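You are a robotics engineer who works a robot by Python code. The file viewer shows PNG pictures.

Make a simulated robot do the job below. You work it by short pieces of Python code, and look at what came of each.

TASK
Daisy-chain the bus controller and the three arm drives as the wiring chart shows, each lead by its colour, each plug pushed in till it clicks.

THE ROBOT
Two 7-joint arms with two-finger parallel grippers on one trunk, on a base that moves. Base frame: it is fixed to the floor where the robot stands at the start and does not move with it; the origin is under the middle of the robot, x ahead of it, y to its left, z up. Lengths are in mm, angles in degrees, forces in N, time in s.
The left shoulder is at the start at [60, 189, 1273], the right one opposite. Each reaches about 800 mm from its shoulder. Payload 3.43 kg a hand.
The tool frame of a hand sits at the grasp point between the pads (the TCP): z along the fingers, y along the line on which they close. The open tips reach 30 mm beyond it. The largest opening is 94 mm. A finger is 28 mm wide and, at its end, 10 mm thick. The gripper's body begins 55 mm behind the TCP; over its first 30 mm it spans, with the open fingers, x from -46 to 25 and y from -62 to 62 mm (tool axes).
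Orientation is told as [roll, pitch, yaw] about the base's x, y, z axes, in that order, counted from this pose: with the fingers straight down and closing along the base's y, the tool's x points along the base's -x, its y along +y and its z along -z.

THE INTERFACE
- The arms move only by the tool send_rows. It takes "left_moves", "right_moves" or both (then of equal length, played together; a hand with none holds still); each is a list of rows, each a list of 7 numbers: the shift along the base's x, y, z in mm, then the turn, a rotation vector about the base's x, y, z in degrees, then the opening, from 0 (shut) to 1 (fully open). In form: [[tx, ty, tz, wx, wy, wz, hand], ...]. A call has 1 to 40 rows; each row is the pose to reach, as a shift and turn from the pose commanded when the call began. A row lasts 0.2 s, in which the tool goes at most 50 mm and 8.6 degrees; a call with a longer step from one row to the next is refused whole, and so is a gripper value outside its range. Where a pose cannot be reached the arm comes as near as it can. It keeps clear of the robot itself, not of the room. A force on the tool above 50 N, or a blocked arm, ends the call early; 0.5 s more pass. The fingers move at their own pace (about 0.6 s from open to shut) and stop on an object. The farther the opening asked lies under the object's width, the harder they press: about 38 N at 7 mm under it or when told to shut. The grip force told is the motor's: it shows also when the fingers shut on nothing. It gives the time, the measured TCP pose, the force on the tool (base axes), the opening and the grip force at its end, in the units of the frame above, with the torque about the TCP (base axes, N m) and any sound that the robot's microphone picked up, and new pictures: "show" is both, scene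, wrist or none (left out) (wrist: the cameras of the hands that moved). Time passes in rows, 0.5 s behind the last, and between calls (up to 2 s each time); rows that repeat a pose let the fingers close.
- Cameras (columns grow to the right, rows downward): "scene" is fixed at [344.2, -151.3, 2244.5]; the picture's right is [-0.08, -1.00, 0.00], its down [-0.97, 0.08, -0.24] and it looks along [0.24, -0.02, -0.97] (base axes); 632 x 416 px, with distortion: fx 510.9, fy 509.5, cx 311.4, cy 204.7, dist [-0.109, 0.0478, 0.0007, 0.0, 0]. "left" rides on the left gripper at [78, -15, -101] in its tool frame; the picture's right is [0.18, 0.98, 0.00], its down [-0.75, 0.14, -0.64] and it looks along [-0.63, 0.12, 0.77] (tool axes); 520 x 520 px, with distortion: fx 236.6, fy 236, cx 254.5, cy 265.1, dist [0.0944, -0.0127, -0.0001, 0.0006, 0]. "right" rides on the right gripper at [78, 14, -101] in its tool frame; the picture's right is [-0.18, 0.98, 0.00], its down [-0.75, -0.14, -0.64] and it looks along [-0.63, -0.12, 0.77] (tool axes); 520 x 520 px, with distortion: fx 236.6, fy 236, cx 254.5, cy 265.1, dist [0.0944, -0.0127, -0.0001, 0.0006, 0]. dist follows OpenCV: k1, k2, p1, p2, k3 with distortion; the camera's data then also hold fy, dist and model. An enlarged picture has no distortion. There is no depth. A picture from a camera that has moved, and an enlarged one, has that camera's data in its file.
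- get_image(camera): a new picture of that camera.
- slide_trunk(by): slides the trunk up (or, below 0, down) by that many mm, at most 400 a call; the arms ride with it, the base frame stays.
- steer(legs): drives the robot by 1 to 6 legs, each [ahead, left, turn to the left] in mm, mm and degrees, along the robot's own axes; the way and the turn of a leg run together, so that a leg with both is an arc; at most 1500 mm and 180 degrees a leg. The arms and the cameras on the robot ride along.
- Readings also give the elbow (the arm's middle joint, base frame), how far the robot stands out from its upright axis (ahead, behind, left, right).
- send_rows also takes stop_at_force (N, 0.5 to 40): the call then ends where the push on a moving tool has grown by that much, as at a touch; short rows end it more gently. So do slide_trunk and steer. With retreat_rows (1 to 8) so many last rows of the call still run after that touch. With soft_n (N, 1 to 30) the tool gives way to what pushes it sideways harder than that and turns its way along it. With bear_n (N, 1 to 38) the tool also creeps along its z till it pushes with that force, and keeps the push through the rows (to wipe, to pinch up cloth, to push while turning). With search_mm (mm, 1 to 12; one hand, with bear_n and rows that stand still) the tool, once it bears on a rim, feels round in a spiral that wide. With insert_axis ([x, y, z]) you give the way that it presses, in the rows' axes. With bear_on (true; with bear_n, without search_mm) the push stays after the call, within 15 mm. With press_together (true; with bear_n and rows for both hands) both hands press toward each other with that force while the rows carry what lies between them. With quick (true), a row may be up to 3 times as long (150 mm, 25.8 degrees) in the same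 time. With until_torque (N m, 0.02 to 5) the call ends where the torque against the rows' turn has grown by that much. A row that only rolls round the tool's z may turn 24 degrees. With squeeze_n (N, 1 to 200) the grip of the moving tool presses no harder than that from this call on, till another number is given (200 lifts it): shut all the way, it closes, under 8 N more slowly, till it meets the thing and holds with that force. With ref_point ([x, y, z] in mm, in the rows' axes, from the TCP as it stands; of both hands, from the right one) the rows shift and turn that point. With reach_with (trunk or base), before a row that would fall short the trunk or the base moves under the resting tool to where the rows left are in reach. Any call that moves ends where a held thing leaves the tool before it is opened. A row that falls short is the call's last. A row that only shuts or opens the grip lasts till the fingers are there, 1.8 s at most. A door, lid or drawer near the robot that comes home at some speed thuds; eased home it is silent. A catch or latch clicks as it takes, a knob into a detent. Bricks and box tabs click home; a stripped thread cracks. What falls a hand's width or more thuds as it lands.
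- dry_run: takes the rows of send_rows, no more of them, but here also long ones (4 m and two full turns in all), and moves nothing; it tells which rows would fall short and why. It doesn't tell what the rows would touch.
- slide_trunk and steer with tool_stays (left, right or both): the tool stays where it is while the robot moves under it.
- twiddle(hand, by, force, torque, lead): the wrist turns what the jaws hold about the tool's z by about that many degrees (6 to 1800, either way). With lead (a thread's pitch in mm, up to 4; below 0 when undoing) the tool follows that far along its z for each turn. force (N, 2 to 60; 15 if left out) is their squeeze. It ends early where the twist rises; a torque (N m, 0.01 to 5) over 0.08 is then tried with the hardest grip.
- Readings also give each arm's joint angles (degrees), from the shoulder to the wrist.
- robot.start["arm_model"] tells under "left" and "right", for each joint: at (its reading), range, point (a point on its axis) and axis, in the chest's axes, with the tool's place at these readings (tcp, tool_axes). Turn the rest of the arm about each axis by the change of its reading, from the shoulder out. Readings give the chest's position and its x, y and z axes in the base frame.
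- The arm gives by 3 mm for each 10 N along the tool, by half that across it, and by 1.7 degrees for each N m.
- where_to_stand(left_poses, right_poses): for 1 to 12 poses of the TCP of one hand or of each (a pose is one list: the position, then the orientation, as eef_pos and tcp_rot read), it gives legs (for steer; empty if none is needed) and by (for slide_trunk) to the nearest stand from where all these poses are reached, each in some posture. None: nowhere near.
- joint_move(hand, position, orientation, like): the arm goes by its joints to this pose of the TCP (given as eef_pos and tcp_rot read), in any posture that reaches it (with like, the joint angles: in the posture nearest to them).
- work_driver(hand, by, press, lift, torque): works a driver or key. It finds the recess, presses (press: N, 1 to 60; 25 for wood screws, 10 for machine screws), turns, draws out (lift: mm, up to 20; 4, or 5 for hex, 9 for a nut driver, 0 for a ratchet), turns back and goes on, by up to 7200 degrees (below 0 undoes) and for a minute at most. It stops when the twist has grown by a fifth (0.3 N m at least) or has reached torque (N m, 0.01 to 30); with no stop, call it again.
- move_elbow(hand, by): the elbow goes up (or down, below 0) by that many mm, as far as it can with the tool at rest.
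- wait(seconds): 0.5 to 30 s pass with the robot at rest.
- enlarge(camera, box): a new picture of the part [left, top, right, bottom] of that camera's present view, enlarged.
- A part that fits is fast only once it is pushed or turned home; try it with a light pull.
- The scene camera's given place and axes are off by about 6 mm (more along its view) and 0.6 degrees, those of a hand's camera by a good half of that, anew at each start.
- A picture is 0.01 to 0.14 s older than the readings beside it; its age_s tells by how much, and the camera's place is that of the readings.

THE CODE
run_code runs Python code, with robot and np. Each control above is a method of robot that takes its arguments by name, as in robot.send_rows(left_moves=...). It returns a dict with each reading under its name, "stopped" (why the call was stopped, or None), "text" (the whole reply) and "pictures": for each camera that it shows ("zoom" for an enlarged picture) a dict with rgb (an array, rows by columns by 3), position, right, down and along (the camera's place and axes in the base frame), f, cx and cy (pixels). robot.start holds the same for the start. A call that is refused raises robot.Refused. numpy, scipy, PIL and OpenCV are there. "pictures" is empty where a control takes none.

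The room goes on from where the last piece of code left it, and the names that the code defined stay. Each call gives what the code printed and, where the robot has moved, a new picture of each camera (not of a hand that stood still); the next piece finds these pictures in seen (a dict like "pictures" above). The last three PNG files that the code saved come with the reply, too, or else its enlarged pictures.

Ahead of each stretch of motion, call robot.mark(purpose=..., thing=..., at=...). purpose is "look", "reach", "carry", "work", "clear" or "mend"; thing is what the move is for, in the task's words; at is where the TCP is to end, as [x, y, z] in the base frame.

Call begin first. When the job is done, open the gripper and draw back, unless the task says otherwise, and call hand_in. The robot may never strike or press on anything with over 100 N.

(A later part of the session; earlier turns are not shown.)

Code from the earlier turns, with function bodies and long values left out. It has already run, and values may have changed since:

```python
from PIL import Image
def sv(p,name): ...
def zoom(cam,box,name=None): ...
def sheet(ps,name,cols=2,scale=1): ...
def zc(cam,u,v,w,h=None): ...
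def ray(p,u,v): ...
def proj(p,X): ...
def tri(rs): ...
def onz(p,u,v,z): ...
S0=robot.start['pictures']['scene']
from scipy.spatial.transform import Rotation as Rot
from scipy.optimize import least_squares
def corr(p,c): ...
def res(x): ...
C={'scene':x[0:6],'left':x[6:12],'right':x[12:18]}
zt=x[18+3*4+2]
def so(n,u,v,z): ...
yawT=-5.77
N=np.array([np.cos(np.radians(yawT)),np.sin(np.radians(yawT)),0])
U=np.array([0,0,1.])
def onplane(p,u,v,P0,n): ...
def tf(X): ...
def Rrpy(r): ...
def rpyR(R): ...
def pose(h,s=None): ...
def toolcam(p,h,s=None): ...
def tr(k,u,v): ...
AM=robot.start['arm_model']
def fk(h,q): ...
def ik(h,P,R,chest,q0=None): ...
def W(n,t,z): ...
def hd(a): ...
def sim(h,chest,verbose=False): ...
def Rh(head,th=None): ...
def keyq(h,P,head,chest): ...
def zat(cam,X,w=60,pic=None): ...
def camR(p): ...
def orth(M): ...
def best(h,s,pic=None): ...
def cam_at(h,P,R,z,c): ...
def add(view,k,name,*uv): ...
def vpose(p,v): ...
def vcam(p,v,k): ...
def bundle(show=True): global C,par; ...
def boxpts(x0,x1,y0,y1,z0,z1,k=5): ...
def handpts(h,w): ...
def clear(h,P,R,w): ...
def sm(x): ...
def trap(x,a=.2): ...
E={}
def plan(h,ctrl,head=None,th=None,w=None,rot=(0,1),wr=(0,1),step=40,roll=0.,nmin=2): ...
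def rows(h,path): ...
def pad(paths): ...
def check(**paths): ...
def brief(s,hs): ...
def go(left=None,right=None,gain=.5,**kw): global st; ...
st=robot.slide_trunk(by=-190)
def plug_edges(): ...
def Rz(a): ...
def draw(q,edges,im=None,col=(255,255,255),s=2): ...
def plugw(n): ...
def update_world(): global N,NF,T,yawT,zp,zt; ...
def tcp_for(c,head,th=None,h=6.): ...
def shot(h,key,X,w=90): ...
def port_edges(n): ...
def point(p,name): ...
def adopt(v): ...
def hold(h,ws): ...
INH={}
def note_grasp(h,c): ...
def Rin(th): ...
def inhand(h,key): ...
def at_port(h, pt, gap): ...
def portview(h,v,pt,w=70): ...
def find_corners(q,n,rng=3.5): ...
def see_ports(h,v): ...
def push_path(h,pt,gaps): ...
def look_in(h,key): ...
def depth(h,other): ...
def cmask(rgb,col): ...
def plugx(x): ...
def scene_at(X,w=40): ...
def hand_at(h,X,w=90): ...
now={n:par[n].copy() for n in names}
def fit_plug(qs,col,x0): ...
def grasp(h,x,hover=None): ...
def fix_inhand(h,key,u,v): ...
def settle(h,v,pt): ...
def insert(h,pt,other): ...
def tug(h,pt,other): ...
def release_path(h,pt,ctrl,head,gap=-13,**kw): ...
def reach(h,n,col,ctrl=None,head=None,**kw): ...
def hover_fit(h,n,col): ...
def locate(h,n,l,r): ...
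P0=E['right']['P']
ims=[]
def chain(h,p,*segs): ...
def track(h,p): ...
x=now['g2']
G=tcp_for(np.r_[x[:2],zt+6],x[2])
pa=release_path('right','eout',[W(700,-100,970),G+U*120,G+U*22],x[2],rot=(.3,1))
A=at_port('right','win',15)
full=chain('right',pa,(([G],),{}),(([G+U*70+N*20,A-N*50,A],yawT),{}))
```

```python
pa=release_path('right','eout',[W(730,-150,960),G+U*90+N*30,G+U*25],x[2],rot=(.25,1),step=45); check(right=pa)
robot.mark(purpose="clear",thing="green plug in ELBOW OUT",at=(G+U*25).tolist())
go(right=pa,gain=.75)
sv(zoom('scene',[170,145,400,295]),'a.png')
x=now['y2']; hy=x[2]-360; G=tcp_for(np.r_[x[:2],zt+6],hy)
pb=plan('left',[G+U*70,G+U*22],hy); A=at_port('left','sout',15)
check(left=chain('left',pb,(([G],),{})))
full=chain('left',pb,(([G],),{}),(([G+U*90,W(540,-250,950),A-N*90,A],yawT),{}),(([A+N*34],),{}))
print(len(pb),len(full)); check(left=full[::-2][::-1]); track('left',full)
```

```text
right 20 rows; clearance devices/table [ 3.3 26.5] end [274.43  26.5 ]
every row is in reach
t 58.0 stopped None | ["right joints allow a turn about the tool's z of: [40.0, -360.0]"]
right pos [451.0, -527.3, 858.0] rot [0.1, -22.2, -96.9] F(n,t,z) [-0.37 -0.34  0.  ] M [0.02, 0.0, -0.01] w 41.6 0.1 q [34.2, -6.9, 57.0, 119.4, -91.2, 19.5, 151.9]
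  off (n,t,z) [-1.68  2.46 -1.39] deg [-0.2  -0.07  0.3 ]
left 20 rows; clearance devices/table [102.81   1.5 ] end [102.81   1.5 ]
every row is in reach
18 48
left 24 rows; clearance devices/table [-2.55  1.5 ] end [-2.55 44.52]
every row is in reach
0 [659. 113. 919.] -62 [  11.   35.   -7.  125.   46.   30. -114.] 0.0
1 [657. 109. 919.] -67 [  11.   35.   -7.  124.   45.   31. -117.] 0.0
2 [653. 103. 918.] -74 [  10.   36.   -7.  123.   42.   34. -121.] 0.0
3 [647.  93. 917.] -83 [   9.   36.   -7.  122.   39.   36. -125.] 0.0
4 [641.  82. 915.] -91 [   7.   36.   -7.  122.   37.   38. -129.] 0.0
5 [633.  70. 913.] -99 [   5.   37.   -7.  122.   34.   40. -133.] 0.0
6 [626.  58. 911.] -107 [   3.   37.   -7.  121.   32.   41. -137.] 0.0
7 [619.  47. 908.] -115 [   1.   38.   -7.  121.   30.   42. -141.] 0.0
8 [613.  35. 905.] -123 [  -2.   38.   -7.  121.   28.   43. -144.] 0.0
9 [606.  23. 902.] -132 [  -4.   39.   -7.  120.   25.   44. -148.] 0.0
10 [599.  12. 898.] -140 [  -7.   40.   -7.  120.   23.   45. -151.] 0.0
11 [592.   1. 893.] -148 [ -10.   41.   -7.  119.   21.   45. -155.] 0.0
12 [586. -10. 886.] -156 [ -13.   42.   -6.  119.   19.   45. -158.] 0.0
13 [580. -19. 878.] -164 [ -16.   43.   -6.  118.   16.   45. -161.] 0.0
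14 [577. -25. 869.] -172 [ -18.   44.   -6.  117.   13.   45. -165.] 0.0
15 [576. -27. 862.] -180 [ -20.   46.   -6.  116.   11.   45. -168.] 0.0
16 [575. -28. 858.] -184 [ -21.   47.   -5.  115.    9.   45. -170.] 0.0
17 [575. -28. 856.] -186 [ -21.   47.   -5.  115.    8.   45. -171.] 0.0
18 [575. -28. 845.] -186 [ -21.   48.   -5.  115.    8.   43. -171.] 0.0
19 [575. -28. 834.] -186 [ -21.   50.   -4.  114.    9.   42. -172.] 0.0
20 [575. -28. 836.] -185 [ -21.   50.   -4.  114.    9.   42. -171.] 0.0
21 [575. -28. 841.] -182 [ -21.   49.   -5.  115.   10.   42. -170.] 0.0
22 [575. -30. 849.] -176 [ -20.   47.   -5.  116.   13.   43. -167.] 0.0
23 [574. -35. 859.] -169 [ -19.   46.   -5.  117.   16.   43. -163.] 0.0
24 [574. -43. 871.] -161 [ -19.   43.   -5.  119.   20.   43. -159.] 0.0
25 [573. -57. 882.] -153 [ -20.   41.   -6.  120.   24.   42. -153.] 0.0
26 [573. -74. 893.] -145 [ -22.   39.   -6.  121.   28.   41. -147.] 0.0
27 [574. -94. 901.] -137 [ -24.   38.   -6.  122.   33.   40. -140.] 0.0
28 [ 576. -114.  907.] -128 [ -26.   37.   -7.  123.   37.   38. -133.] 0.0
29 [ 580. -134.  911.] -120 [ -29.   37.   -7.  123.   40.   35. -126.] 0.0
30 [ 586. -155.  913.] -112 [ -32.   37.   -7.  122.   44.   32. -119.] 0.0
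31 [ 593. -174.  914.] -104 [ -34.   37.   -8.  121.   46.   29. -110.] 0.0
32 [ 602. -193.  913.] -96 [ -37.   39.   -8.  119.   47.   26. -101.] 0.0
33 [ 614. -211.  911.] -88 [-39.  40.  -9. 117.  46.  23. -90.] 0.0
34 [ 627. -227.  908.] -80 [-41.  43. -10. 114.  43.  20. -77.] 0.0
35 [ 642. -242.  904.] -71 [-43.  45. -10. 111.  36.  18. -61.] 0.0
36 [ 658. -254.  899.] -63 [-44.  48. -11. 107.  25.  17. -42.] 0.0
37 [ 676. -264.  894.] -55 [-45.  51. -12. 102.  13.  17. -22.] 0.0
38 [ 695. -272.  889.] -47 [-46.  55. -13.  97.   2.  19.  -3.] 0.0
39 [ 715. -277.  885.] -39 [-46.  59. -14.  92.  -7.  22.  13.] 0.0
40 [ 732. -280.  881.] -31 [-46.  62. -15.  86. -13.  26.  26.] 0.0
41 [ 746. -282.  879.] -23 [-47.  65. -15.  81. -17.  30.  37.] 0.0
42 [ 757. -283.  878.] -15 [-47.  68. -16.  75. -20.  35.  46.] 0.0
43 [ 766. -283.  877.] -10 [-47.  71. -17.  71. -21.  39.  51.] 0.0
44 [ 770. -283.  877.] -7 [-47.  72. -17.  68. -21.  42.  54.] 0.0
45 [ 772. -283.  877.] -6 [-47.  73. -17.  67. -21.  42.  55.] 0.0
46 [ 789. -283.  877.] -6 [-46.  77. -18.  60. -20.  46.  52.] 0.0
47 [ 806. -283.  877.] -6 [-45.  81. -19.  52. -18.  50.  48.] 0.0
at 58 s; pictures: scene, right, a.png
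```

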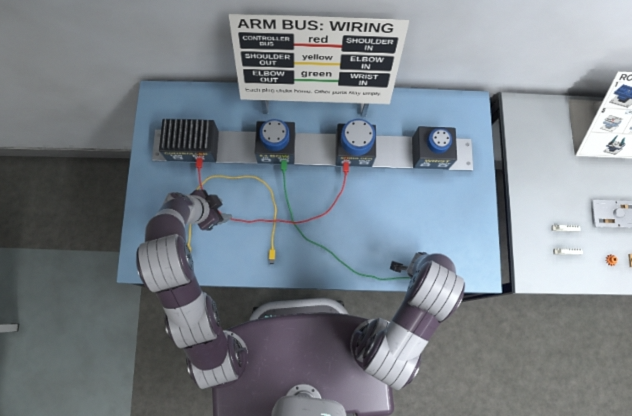

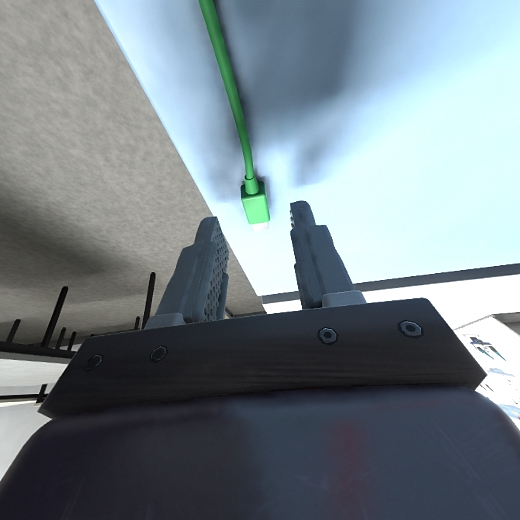

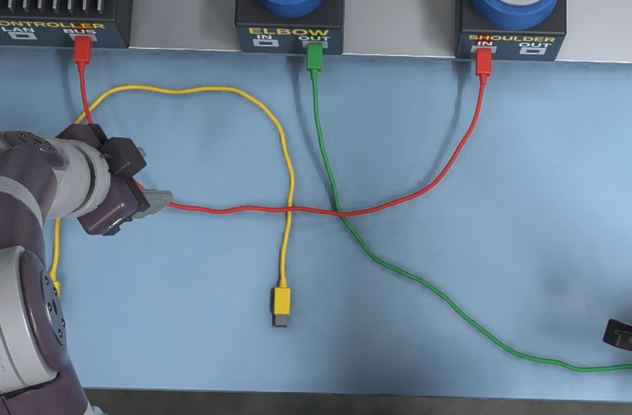

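```python
now['y2'][2]-=360
hy=now['y2'][2]+2; G=tcp_for(np.r_[now['y2'][:2],zt+6],hy)
pb=plan('left',[G+U*70,G+U*22],hy)
robot.mark(purpose="reach",thing="yellow lead's plug",at=G.tolist())
go(left=pb)
xb=hover_fit('left','y2','y')
```

```text
t 62.0 stopped None | ["left joints allow a turn about the tool's z of: [0.0, -340.0]"]
left pos [570.1, -88.1, 856.0] rot [0.0, -22.0, 176.0] F(n,t,z) [ 0.37  0.34 -0.2 ] M [0.01, -0.02, 0.01] w 41.8 0.1 q [-20.7, 44.1, -1.2, 114.0, 9.0, 44.5, -170.7]
  off (n,t,z) [ 0.65 -1.08  0.39] deg [-0.02  0.   -0.15]
plug [ 554.13  -85.55 -185.12] table frame [560.   -27.82] -179.2 median res 0.1
vs scene [-2.02  0.21  0.6 ]
at 62 s; pictures: scene, left, a.png
```

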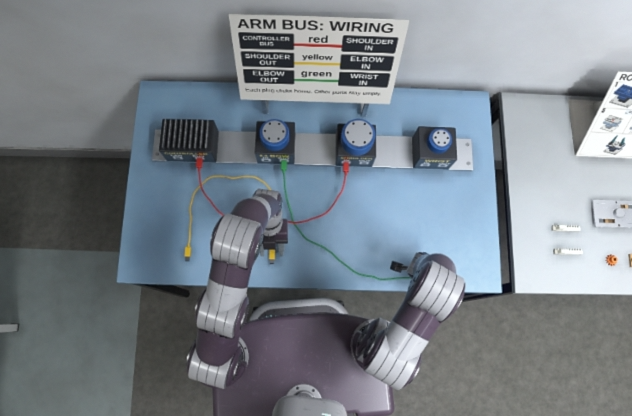

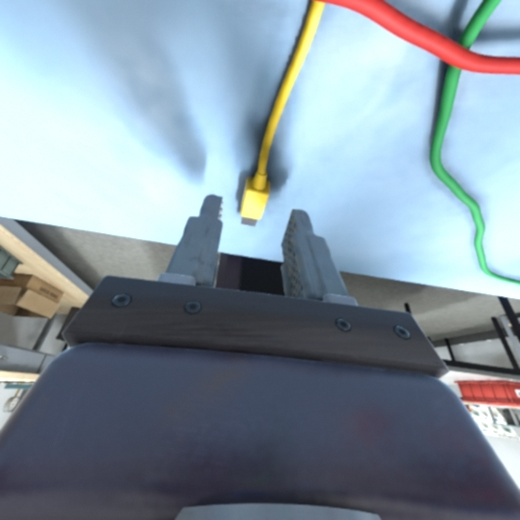

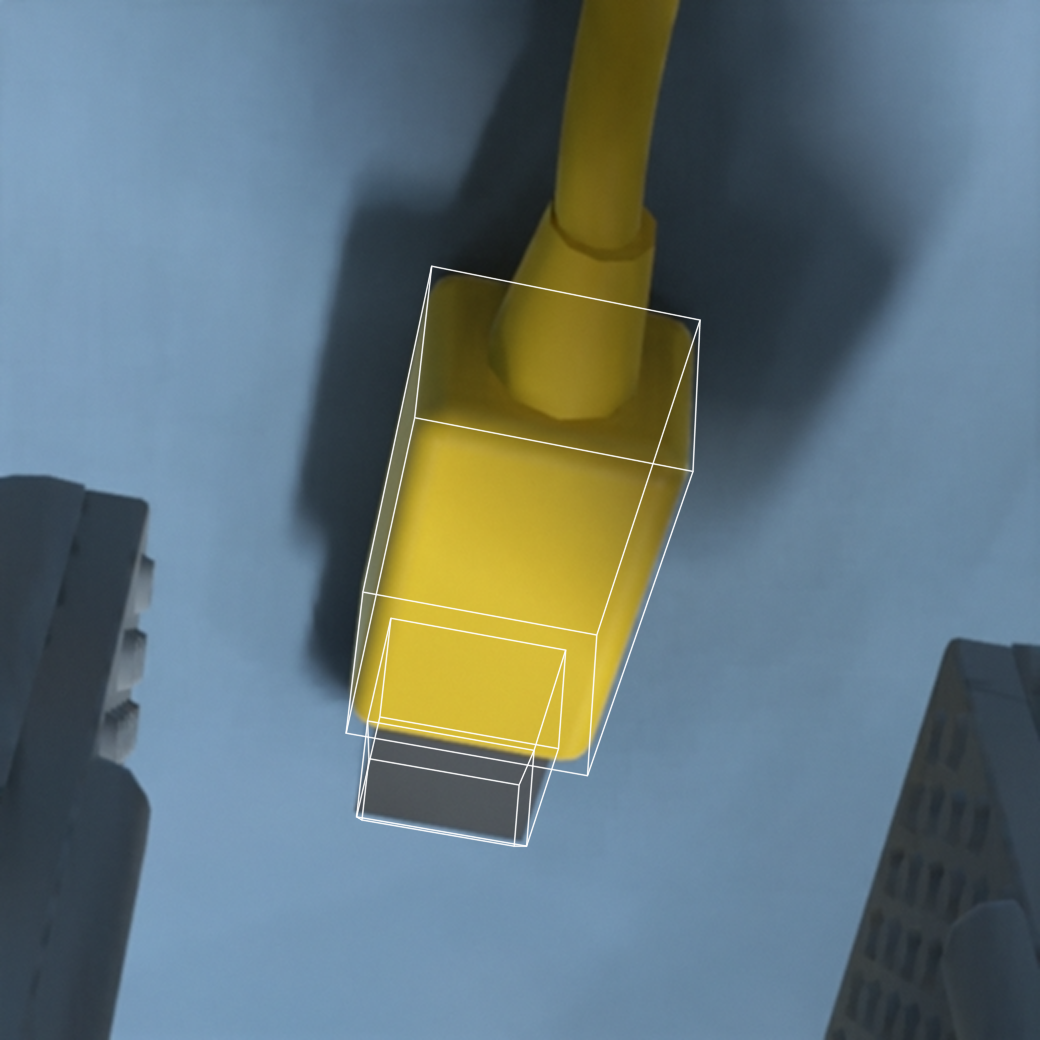

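```python
xb=locate('left','y2',(527,842),(358,814)); xb[2]=hy+.5
grasp('left',xb); look_in('left','h12')
q=scene_at(np.r_[xb[:2],zt+6]); e=E['left']; Image.fromarray(draw(q,(plug_edges()@Rin(INH['left']['th']).T+INH['left']['c'])@e['R'].T+e['P'],s=1)).save('a.png')
```

```text
hand vs reading [ 0.34  0.33 -0.57] plug [-0.35 -0.15  0.53] cost 1.3
t 64.1 stopped None | ["left joints allow a turn about the tool's z of: [0.0, -340.0]"]
left pos [568.6, -86.8, 836.7] rot [-0.1, -22.4, 176.6] F(n,t,z) [-0.21 -0.93 -0.3 ] M [0.0, -0.02, -0.02] w 14.8 37.9 q [-20.6, 46.9, 0.0, 112.7, 9.7, 42.2, -170.9]
  off (n,t,z) [-0.54  0.01  1.95] deg [ 0.18  0.37 -0.11]
in hand {'c': array([-1.45,  0.  , 31.61]), 'th': np.float64(22.037766689307727)}
at 64 s; pictures: scene, left, b.png, a.png
```

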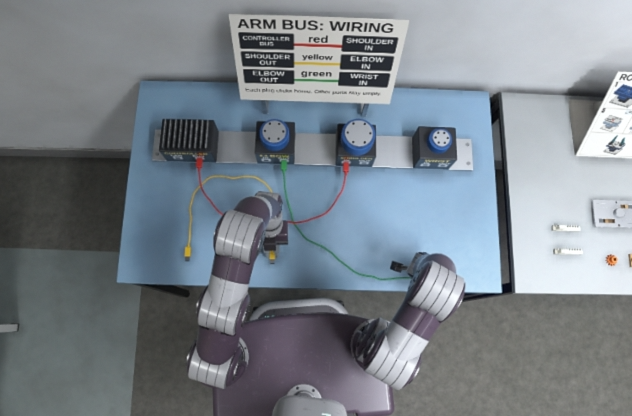

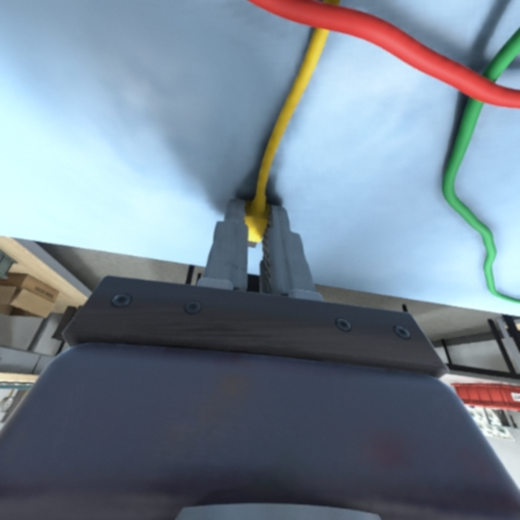

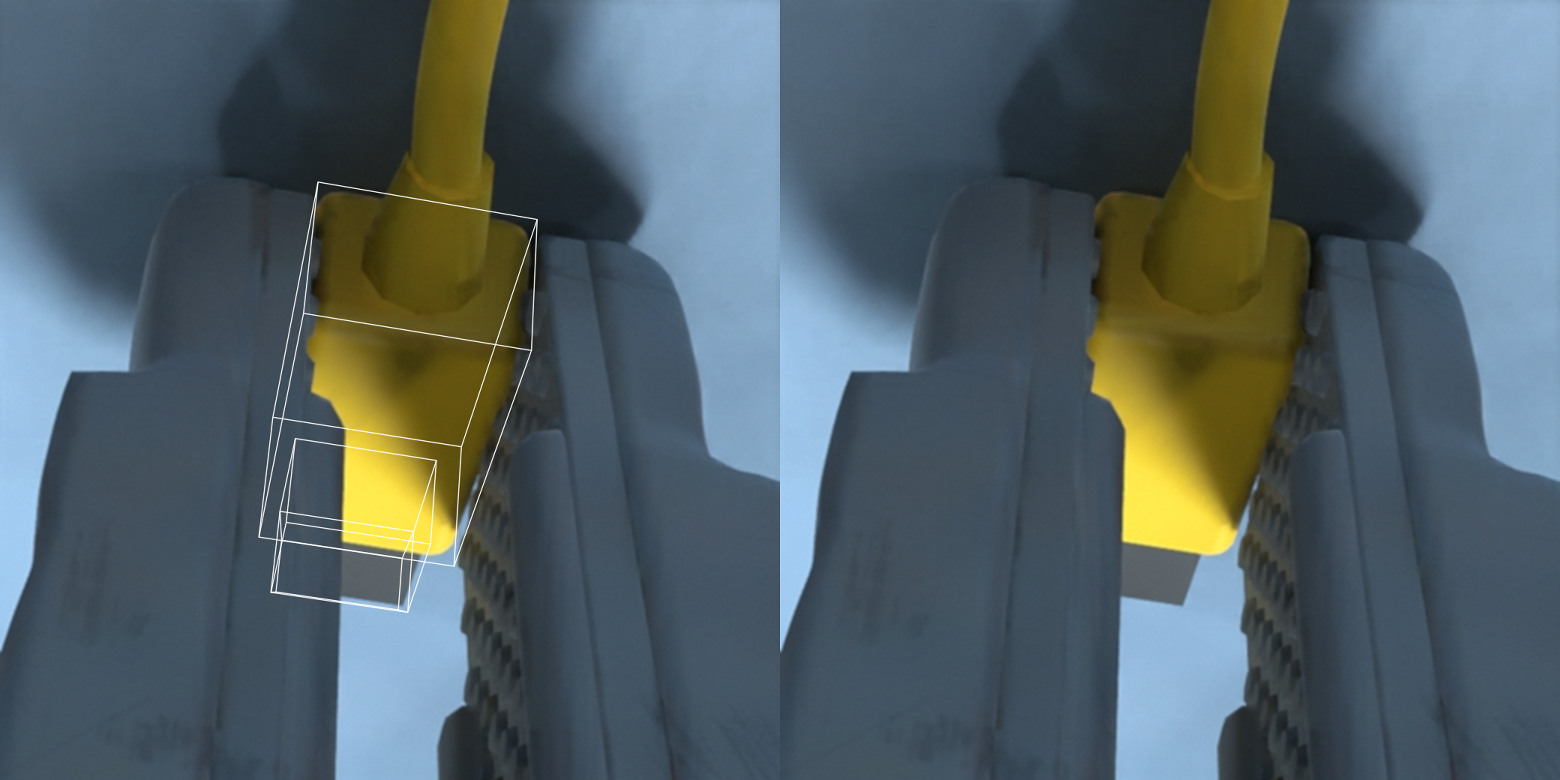

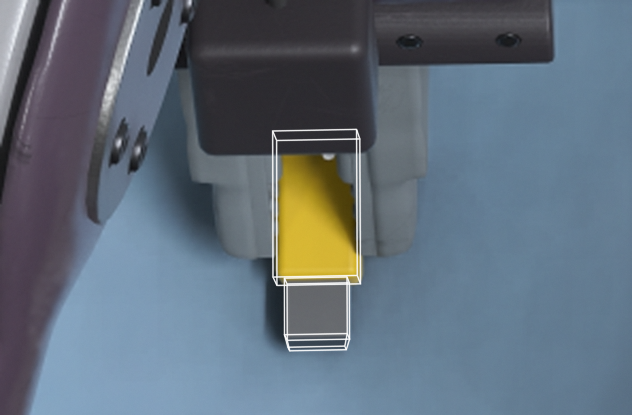

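```python
INH['left']['th']+=.6; fix_inhand('left','h12',403/1.5,605/1.5)
A=at_port('left','sout',15); P0=E['left']['P']
pa=plan('left',[P0+U*70-N*20,W(520,-260,935),A-N*100,A],yawT,INH['left']['th']); check(left=pa)
robot.mark(purpose="carry",thing="yellow lead's plug to SHOULDER OUT",at=A.tolist())
go(left=pa,gain=.75)
see_ports('left','L5')
look_in('left','h13')
```

```text
shift in plug axes [-0.14 -0.3  -0.28]
left 26 rows; clearance devices/table [30.9   3.27] end [30.9  45.76]
every row is in reach
t 69.8 stopped None | ["left joints allow a turn about the tool's z of: [220.0, -110.0]"]
left pos [738.3, -361.4, 880.2] rot [0.2, -22.7, -6.1] F(n,t,z) [ 0.57  1.27 -0.2 ] M [0.01, -0.02, 0.02] w 14.8 38.1 q [-46.8, 69.6, -13.3, 68.1, -23.2, 40.6, 56.8]
  off (n,t,z) [-0.54 -0.82  1.64] deg [ 0.16 -0.08  0.01]
sout {'0': (-0.41, -0.11, 0.99)}
at 70 s; pictures: scene, left, b.png
```

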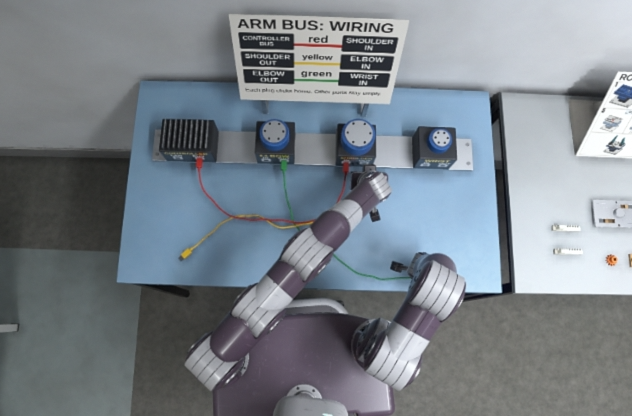

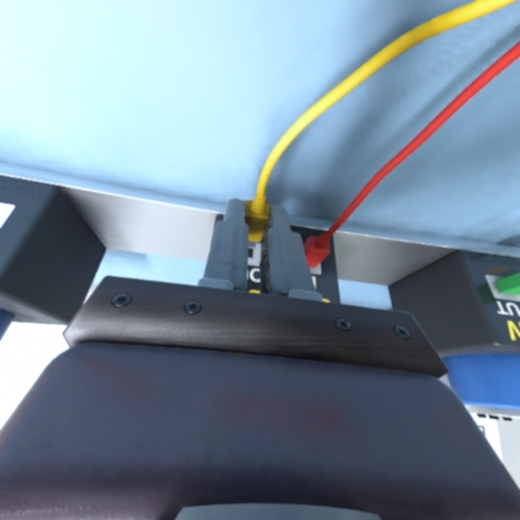

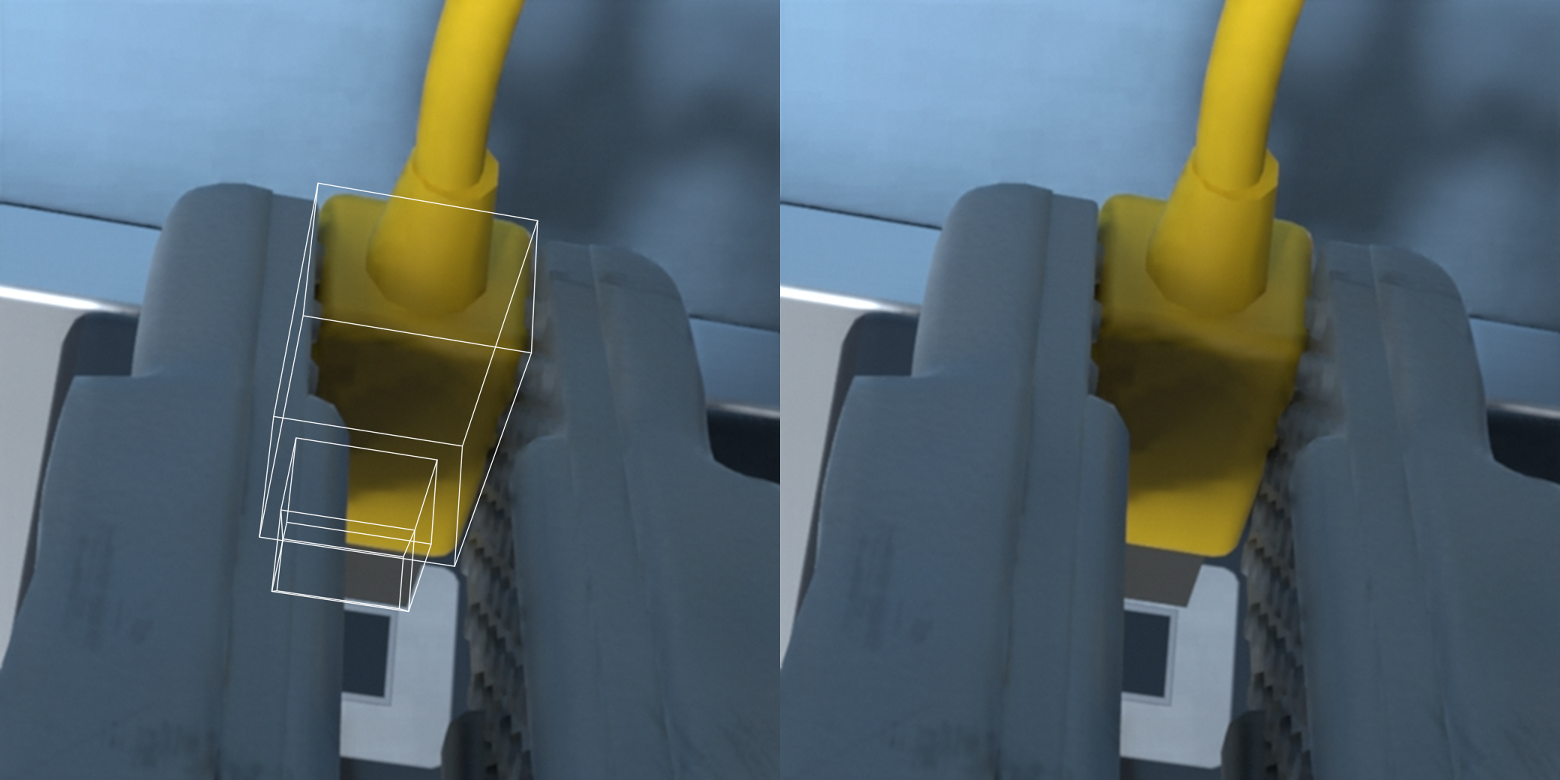

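```python
add('L5','h13','sout.3',(390/1.5,616/1.5))
settle('left','L5','sout'); fix_inhand('left','h13',407/1.5,607/1.5); print(INH['left'])
THING="yellow plug into SHOULDER OUT"
if insert('left','sout','sin'): tug('left','sout','sin')
look_in('left','h14')
X=onz(corr(S0,C['scene']),186,253,zt+6); qa=scene_at(X); now['y1']=fit_plug([qa],'y',[X[0],X[1],125])
Image.fromarray(draw(qa,plugx(now['y1']),s=1)).save('c.png'); sv(zoom('scene',[170,150,340,270]),'a.png')
```

```text
moved est [-0.04  0.32  0.09] vs reading [ 0.1   0.53 -0.32] [  0.14 -22.68  -5.97] [827.8   -5.94 849.51] 799.569024419877 [ 0.1   4.2  -3.54 -0.25  0.07  0.18]
to go [15.45  0.24 -1.34]
[('sout.0', [-0.1, 0.2]), ('sout.3', [0.3, -0.3])]
shift in plug axes [-0.16 -0.   -0.26]
{'c': array([-0.97, -0.31, 31.99]), 'th': np.float64(22.63776668930773)}
t 72.5 stopped None | ["left joints allow a turn about the tool's z of: [220.0, -120.0]", 'heard: snap']
left pos [768.1, -364.3, 879.3] rot [0.1, -22.0, -6.2] F(n,t,z) [-14.17  -1.98   2.5 ] M [-0.01, 0.32, -0.06] w 14.7 38.3 q [-44.5, 76.7, -15.0, 55.0, -18.5, 47.3, 49.4]
  off (n,t,z) [-4.24 -0.79  0.7 ] deg [ 0.13  0.59 -0.13]
body front to face (reading) -0.949010916611428 corner shift None
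t 73.2 stopped None | ["left joints allow a turn about the tool's z of: [220.0, -120.0]"]
left pos [767.8, -363.9, 878.9] rot [0.0, -23.0, -6.0] F(n,t,z) [ 2.27 -1.57  0.4 ] M [-0.09, -0.1, -0.08] w 14.7 37.7 q [-44.9, 74.8, -14.4, 58.3, -20.3, 44.6, 51.5]
  off (n,t,z) [2.58 0.02 0.24] deg [-0.1  -0.37 -0.03]
body front to face (reading) -0.5695185599515753 corner shift None
plug [575.66 156.83 122.59] table frame [556.35 215.54] 128.5 median res 0.11
at 73 s; pictures: scene, left, b.png, c.png, a.png
```

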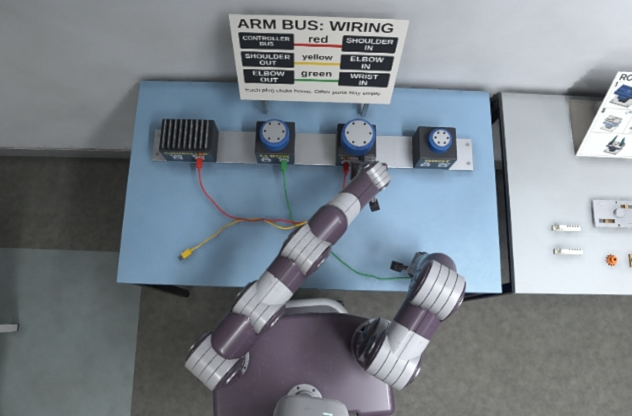

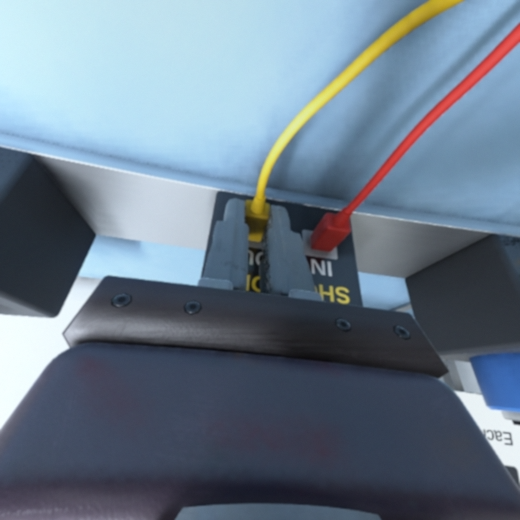

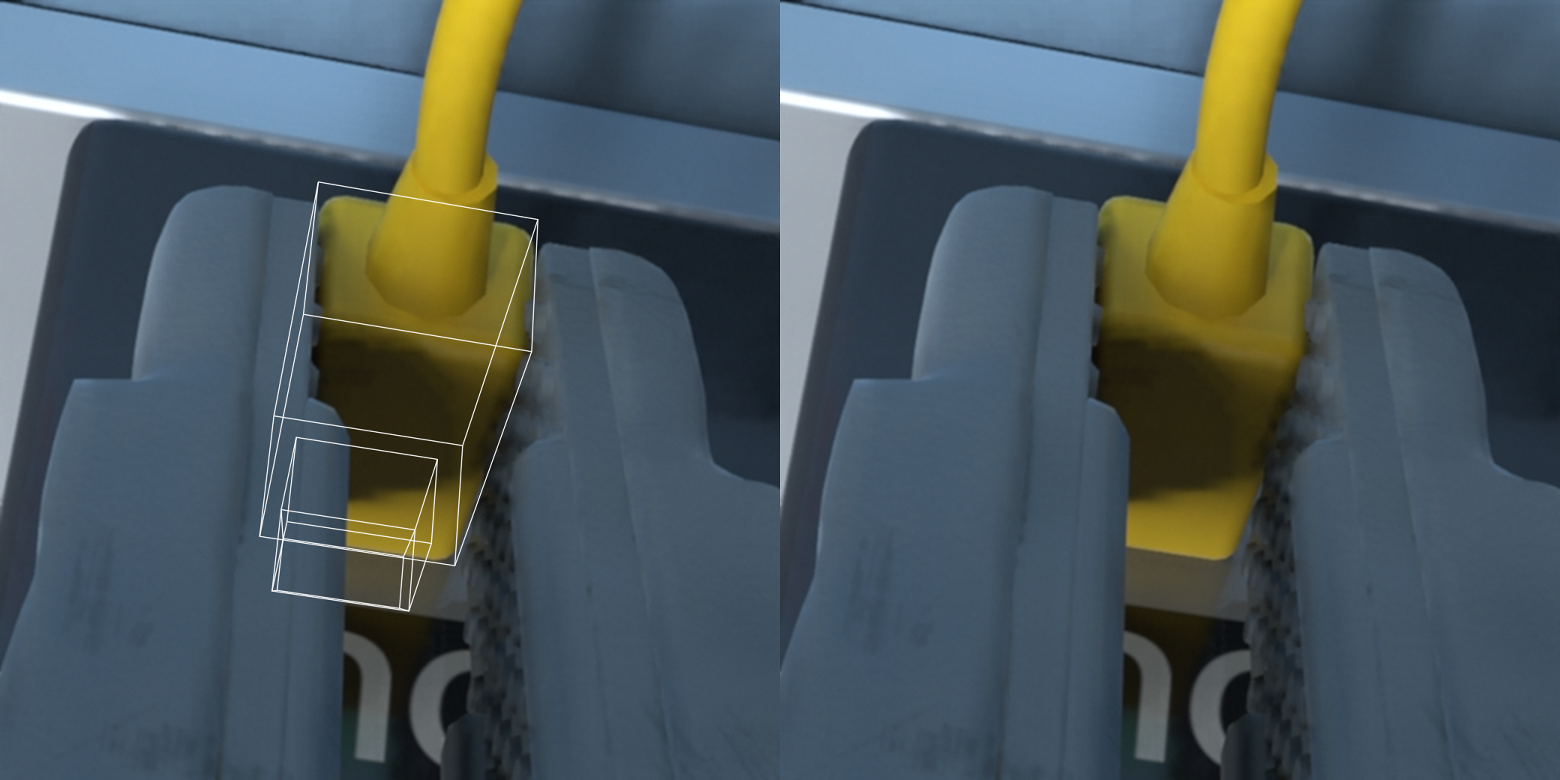

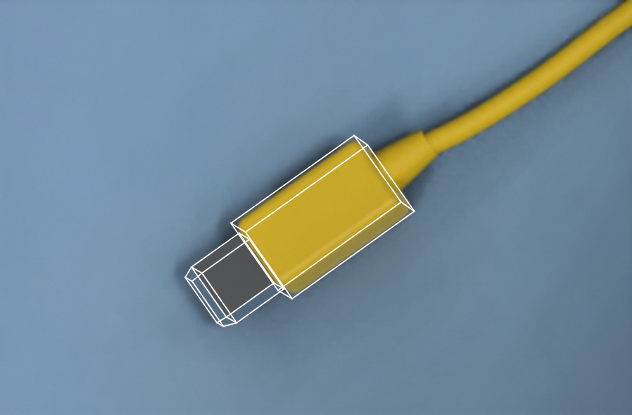

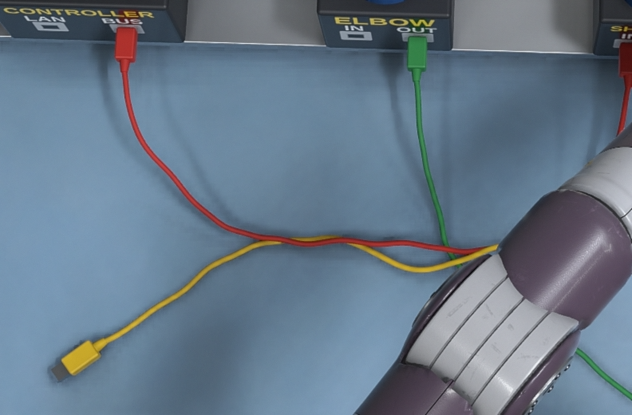

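```python
go(left=push_path('left','sout',[-9.2]),gain=0); depth('left','sin')
held=tf(st['left_wrist_force'])[0]>4
x=now['y1']; G=tcp_for(np.r_[x[:2],zt+6],x[2])
pa=release_path('left','sout',[W(720,-200,960),G+U*100,G+U*22],x[2],gap=-11.5,rot=(.12,1),step=45); check(left=pa)
A=at_port('left','ein',15)
full=chain('left',pa,(([G],),{}),(([G+U*90,W(680,100,935),A-N*60,A],yawT),{}))
check(left=full[::-2][::-1]); track('left',full[::-2][::-1]); print(held)
```

```text
t 73.7 stopped None | ["left joints allow a turn about the tool's z of: [220.0, -120.0]"]
left pos [767.6, -363.7, 878.8] rot [-0.3, -23.1, -6.1] F(n,t,z) [ 6.03 -1.89  1.4 ] M [-0.13, -0.23, -0.1] w 14.7 38.0 q [-44.9, 74.4, -14.3, 59.1, -20.5, 44.0, 51.7]
  off (n,t,z) [ 4.05 -0.76 -0.24] deg [-0.34 -0.44 -0.19]
body front to face (reading) -0.4908383435218866 corner shift None
left 23 rows; clearance devices/table [ 4.24 23.5 ] end [147.64  23.5 ]
every row is in reach
left 22 rows; clearance devices/table [4.24 4.  ] end [30.99 46.04]
every row is in reach
0 [ 799. -283.  879.] -6 [-45.  75. -14.  58. -20.  45.  51.] 0.0
1 [ 792. -280.  890.] -6 [-45.  72. -14.  62. -20.  44.  52.] 0.0
2 [ 768. -254.  912.] -3 [-45.  62. -12.  76. -24.  40.  59.] 0.0
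3 [ 736. -196.  927.] 11 [-44.  51. -10.  91. -31.  38.  78.] 0.0
4 [ 704. -129.  932.] 28 [-41.  43.  -7. 103. -36.  38.  96.] 0.0
5 [673. -62. 932.] 44 [-36.  36.  -4. 113. -38.  37. 111.] 0.0
6 [645.   6. 927.] 60 [-29.  32.  -2. 120. -40.  36. 123.] 0.0
7 [617.  74. 918.] 77 [-19.  29.   1. 125. -41.  35. 132.] 0.0
8 [590. 141. 903.] 93 [ -8.  29.   3. 127. -44.  33. 140.] 0.0
9 [571. 189. 881.] 109 [  2.  33.   4. 125. -43.  32. 147.] 0.0
10 [565. 205. 860.] 121 [  6.  37.   5. 122. -40.  32. 152.] 0.0
11 [565. 205. 845.] 123 [  6.  39.   6. 121. -41.  31. 155.] 0.0
12 [565. 205. 837.] 121 [  6.  40.   7. 120. -44.  30. 156.] 0.0
13 [567. 202. 856.] 110 [  5.  36.   7. 124. -49.  29. 152.] 0.0
14 [585. 185. 886.] 94 [  1.  31.   5. 127. -51.  29. 141.] 0.0
15 [615. 153. 904.] 78 [ -5.  30.   2. 126. -51.  29. 131.] 0.0
16 [645. 117. 909.] 62 [-11.  31.   1. 125. -53.  27. 121.] 0.0
17 [675.  80. 906.] 46 [-15.  33.  -0. 122. -55.  24. 112.] 0.0
18 [705.  44. 897.] 30 [-18.  37.  -1. 118. -57.  20. 101.] 0.0
19 [737.  13. 885.] 15 [-19.  43.  -4. 113. -53.  15.  83.] 0.0
20 [763.  -0. 879.] 0 [-17.  47.  -7. 110. -36.  11.  51.] 0.1
21 [773.  -1. 879.] -6 [-16.  49.  -9. 108. -22.  10.  31.] 0.0
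True
at 74 s; pictures: scene, 196_zoom.png
```

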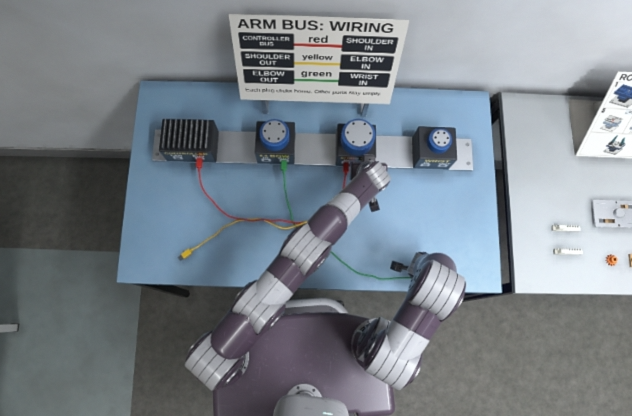

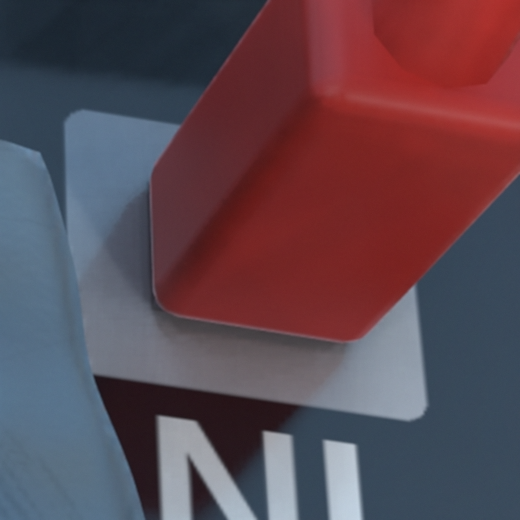

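```python
robot.mark(purpose="reach",thing="yellow lead's other plug",at=G.tolist())
go(left=pa)
xb=hover_fit('left','y1','y')
qa=scene_at(np.r_[now['y1'][:2],zt+6]); Image.fromarray(draw(qa,plugx(now['y1']),s=1)).save('c.png')
```

```text
t 78.8 stopped None | ["left joints allow a turn about the tool's z of: [320.0, -20.0]"]
left pos [582.0, 146.7, 856.8] rot [-0.1, -22.0, 122.7] F(n,t,z) [-0.19  0.88  0.  ] M [0.03, 0.04, -0.05] w 41.7 0.0 q [6.5, 34.3, 11.5, 117.9, -38.7, 32.5, 152.2]
  off (n,t,z) [-0.76  0.41 -0.09] deg [ 0.06 -0.07  0.22]
plug [574.85 157.84 122.73] table frame [555.44 216.46] 128.7 median res 0.09
vs scene [-0.81  1.01  0.14]
at 79 s; pictures: scene, left, a.png, c.png
```

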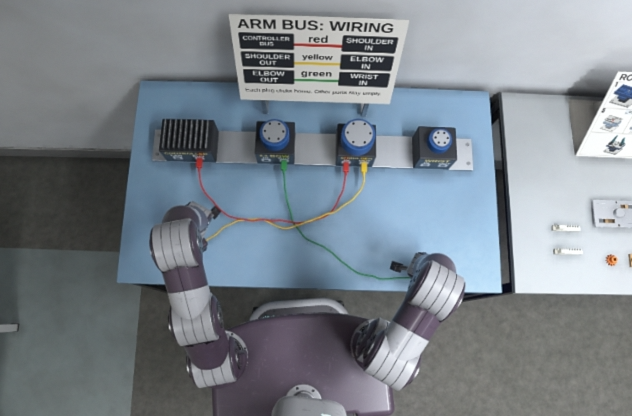

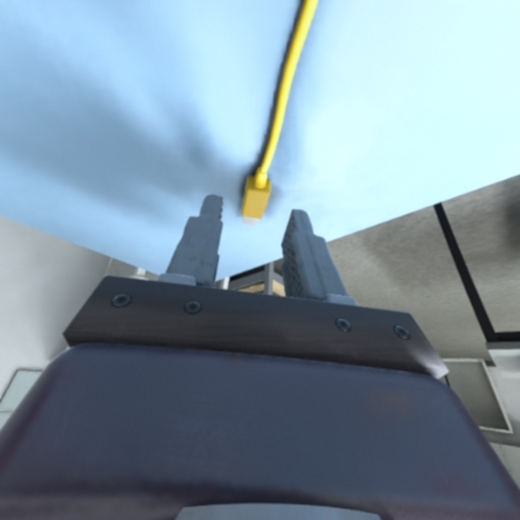

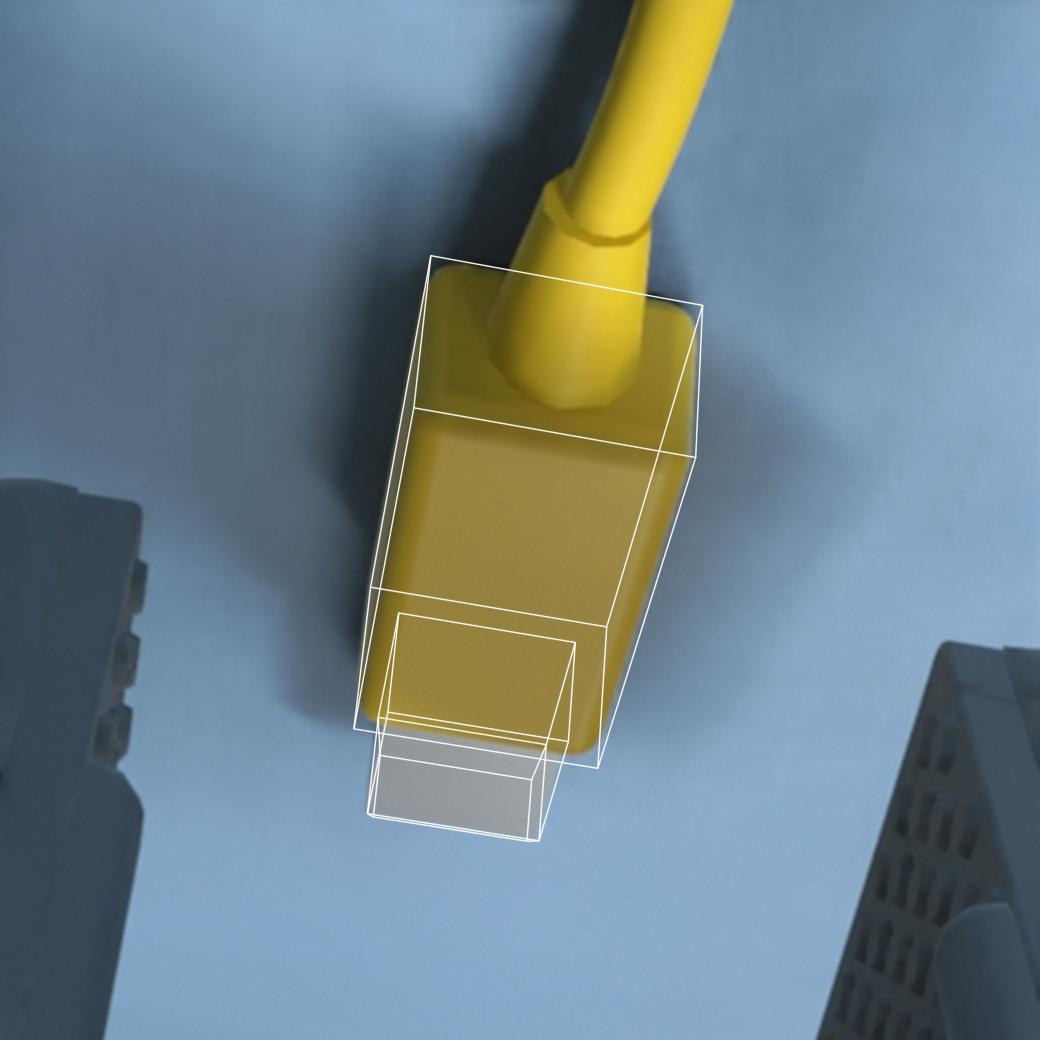

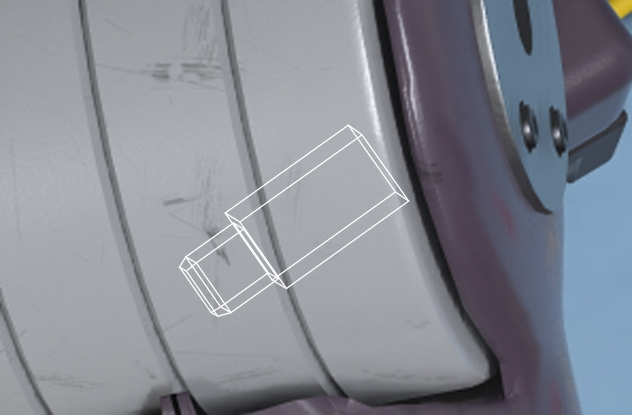

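```python
xb=locate('left','y1',(540,839),(367,812))
grasp('left',xb); look_in('left','h15')
```

```text
hand vs reading [ 0.36 -0.26 -0.44] plug [-0.22  0.17  0.23] cost 1.4
t 80.7 stopped None | ["left joints allow a turn about the tool's z of: [330.0, -20.0]"]
left pos [582.8, 145.5, 834.5] rot [0.1, -22.1, 122.8] F(n,t,z) [-0.09 -0.11  0.1 ] M [0.03, 0.0, 0.03] w 14.8 38.5 q [6.5, 37.0, 13.6, 116.1, -41.8, 30.3, 155.8]
  off (n,t,z) [ 0.36  0.28 -0.25] deg [0.04 0.03 0.  ]
in hand {'c': array([-1.6 ,  0.  , 31.42]), 'th': np.float64(22.00520056174306)}
at 81 s; pictures: scene, left, b.png
```

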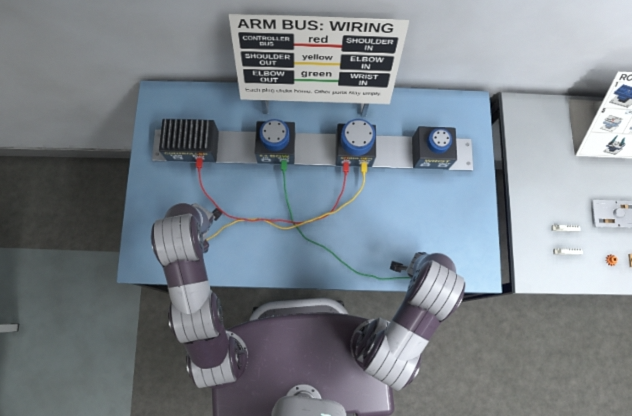

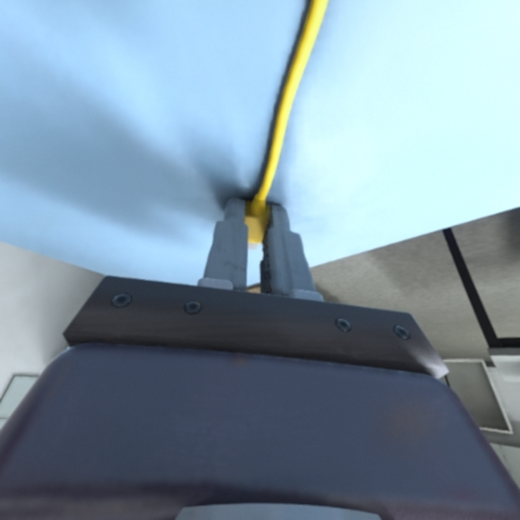

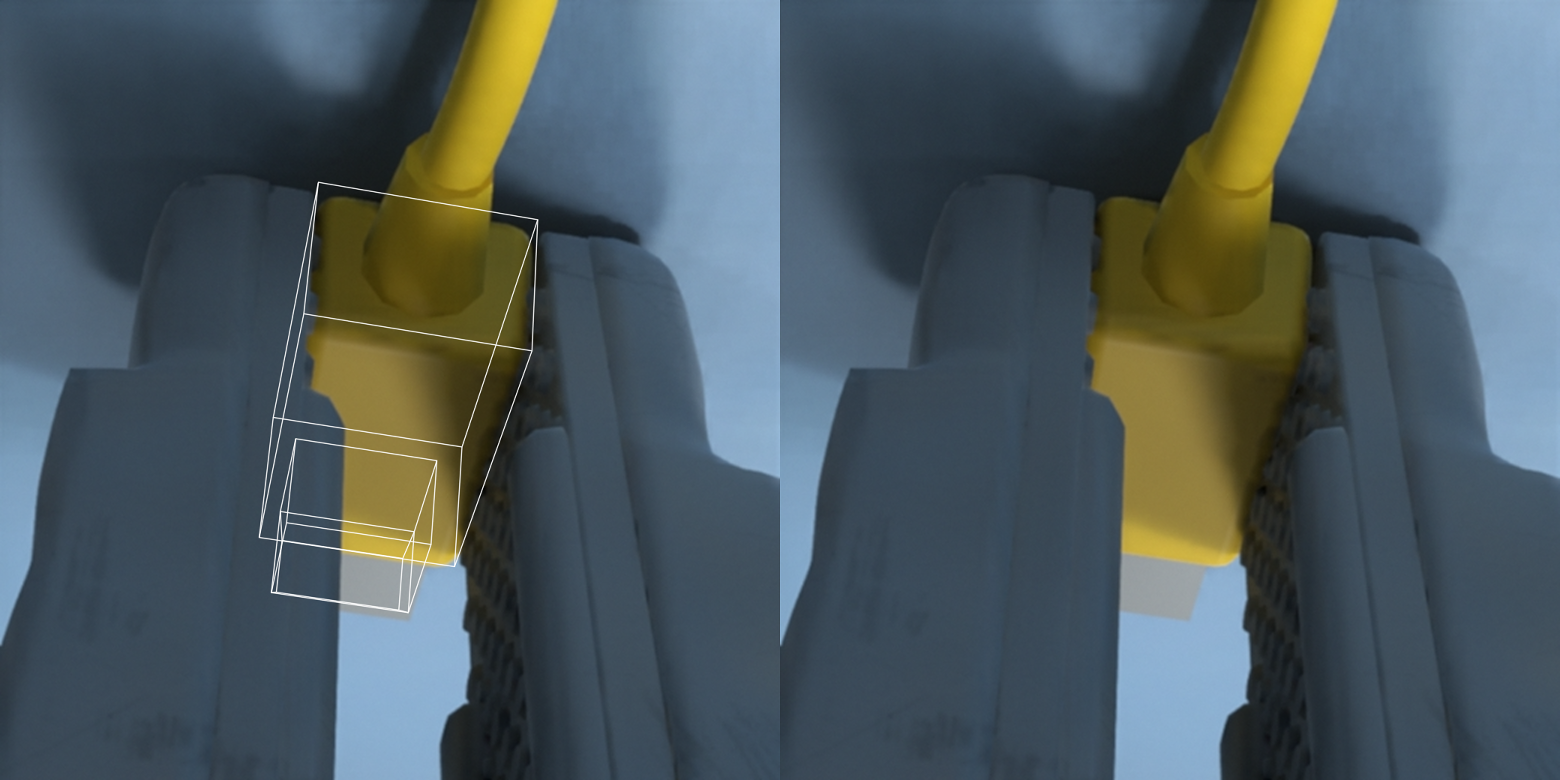

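```python
INH['left']['th']-=.7; fix_inhand('left','h15',410/1.5,621/1.5)
A=at_port('left','ein',15); P0=E['left']['P']
pa=plan('left',[P0+U*85,W(730,170,940),A-N*50+U*10,A],yawT,INH['left']['th']); check(left=pa)
print([tf(p[0]).round().tolist() for p in pa])
robot.mark(purpose="carry",thing="yellow lead's plug to ELBOW IN",at=A.tolist())
go(left=pa,gain=.75)
see_ports('left','L6')
look_in('left','h16')
```

```text
shift in plug axes [0.24 0.4  0.46]
left 19 rows; clearance devices/table [31.21  4.02] end [31.21 45.14]
every row is in reach
[[564.0, 205.0, 837.0], [565.0, 205.0, 844.0], [569.0, 204.0, 856.0], [578.0, 201.0, 871.0], [594.0, 195.0, 886.0], [613.0, 185.0, 897.0], [632.0, 172.0, 905.0], [650.0, 157.0, 909.0], [668.0, 140.0, 911.0], [683.0, 122.0, 911.0], [698.0, 103.0, 909.0], [711.0, 83.0, 906.0], [723.0, 62.0, 901.0], [734.0, 41.0, 896.0], [744.0, 22.0, 890.0], [754.0, 8.0, 884.0], [763.0, 1.0, 880.0], [770.0, -2.0, 878.0], [773.0, -2.0, 878.0]]
t 85.0 stopped None | ["left joints allow a turn about the tool's z of: [200.0, -140.0]"]
left pos [769.2, -81.6, 876.4] rot [0.1, -21.1, -6.1] F(n,t,z) [ 0.21 -0.08 -0.1 ] M [0.01, 0.01, -0.03] w 14.8 37.5 q [-16.1, 47.0, -4.0, 105.1, -18.8, 11.6, 28.0]
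  off (n,t,z) [ 0.7  -0.03 -1.79] deg [ 0.02  0.21 -0.02]
ein {'0': (-0.11, 0.79, 0.99), '3': (-0.11, 0.81, 1.0)}
at 85 s; pictures: scene, left, b.png
```

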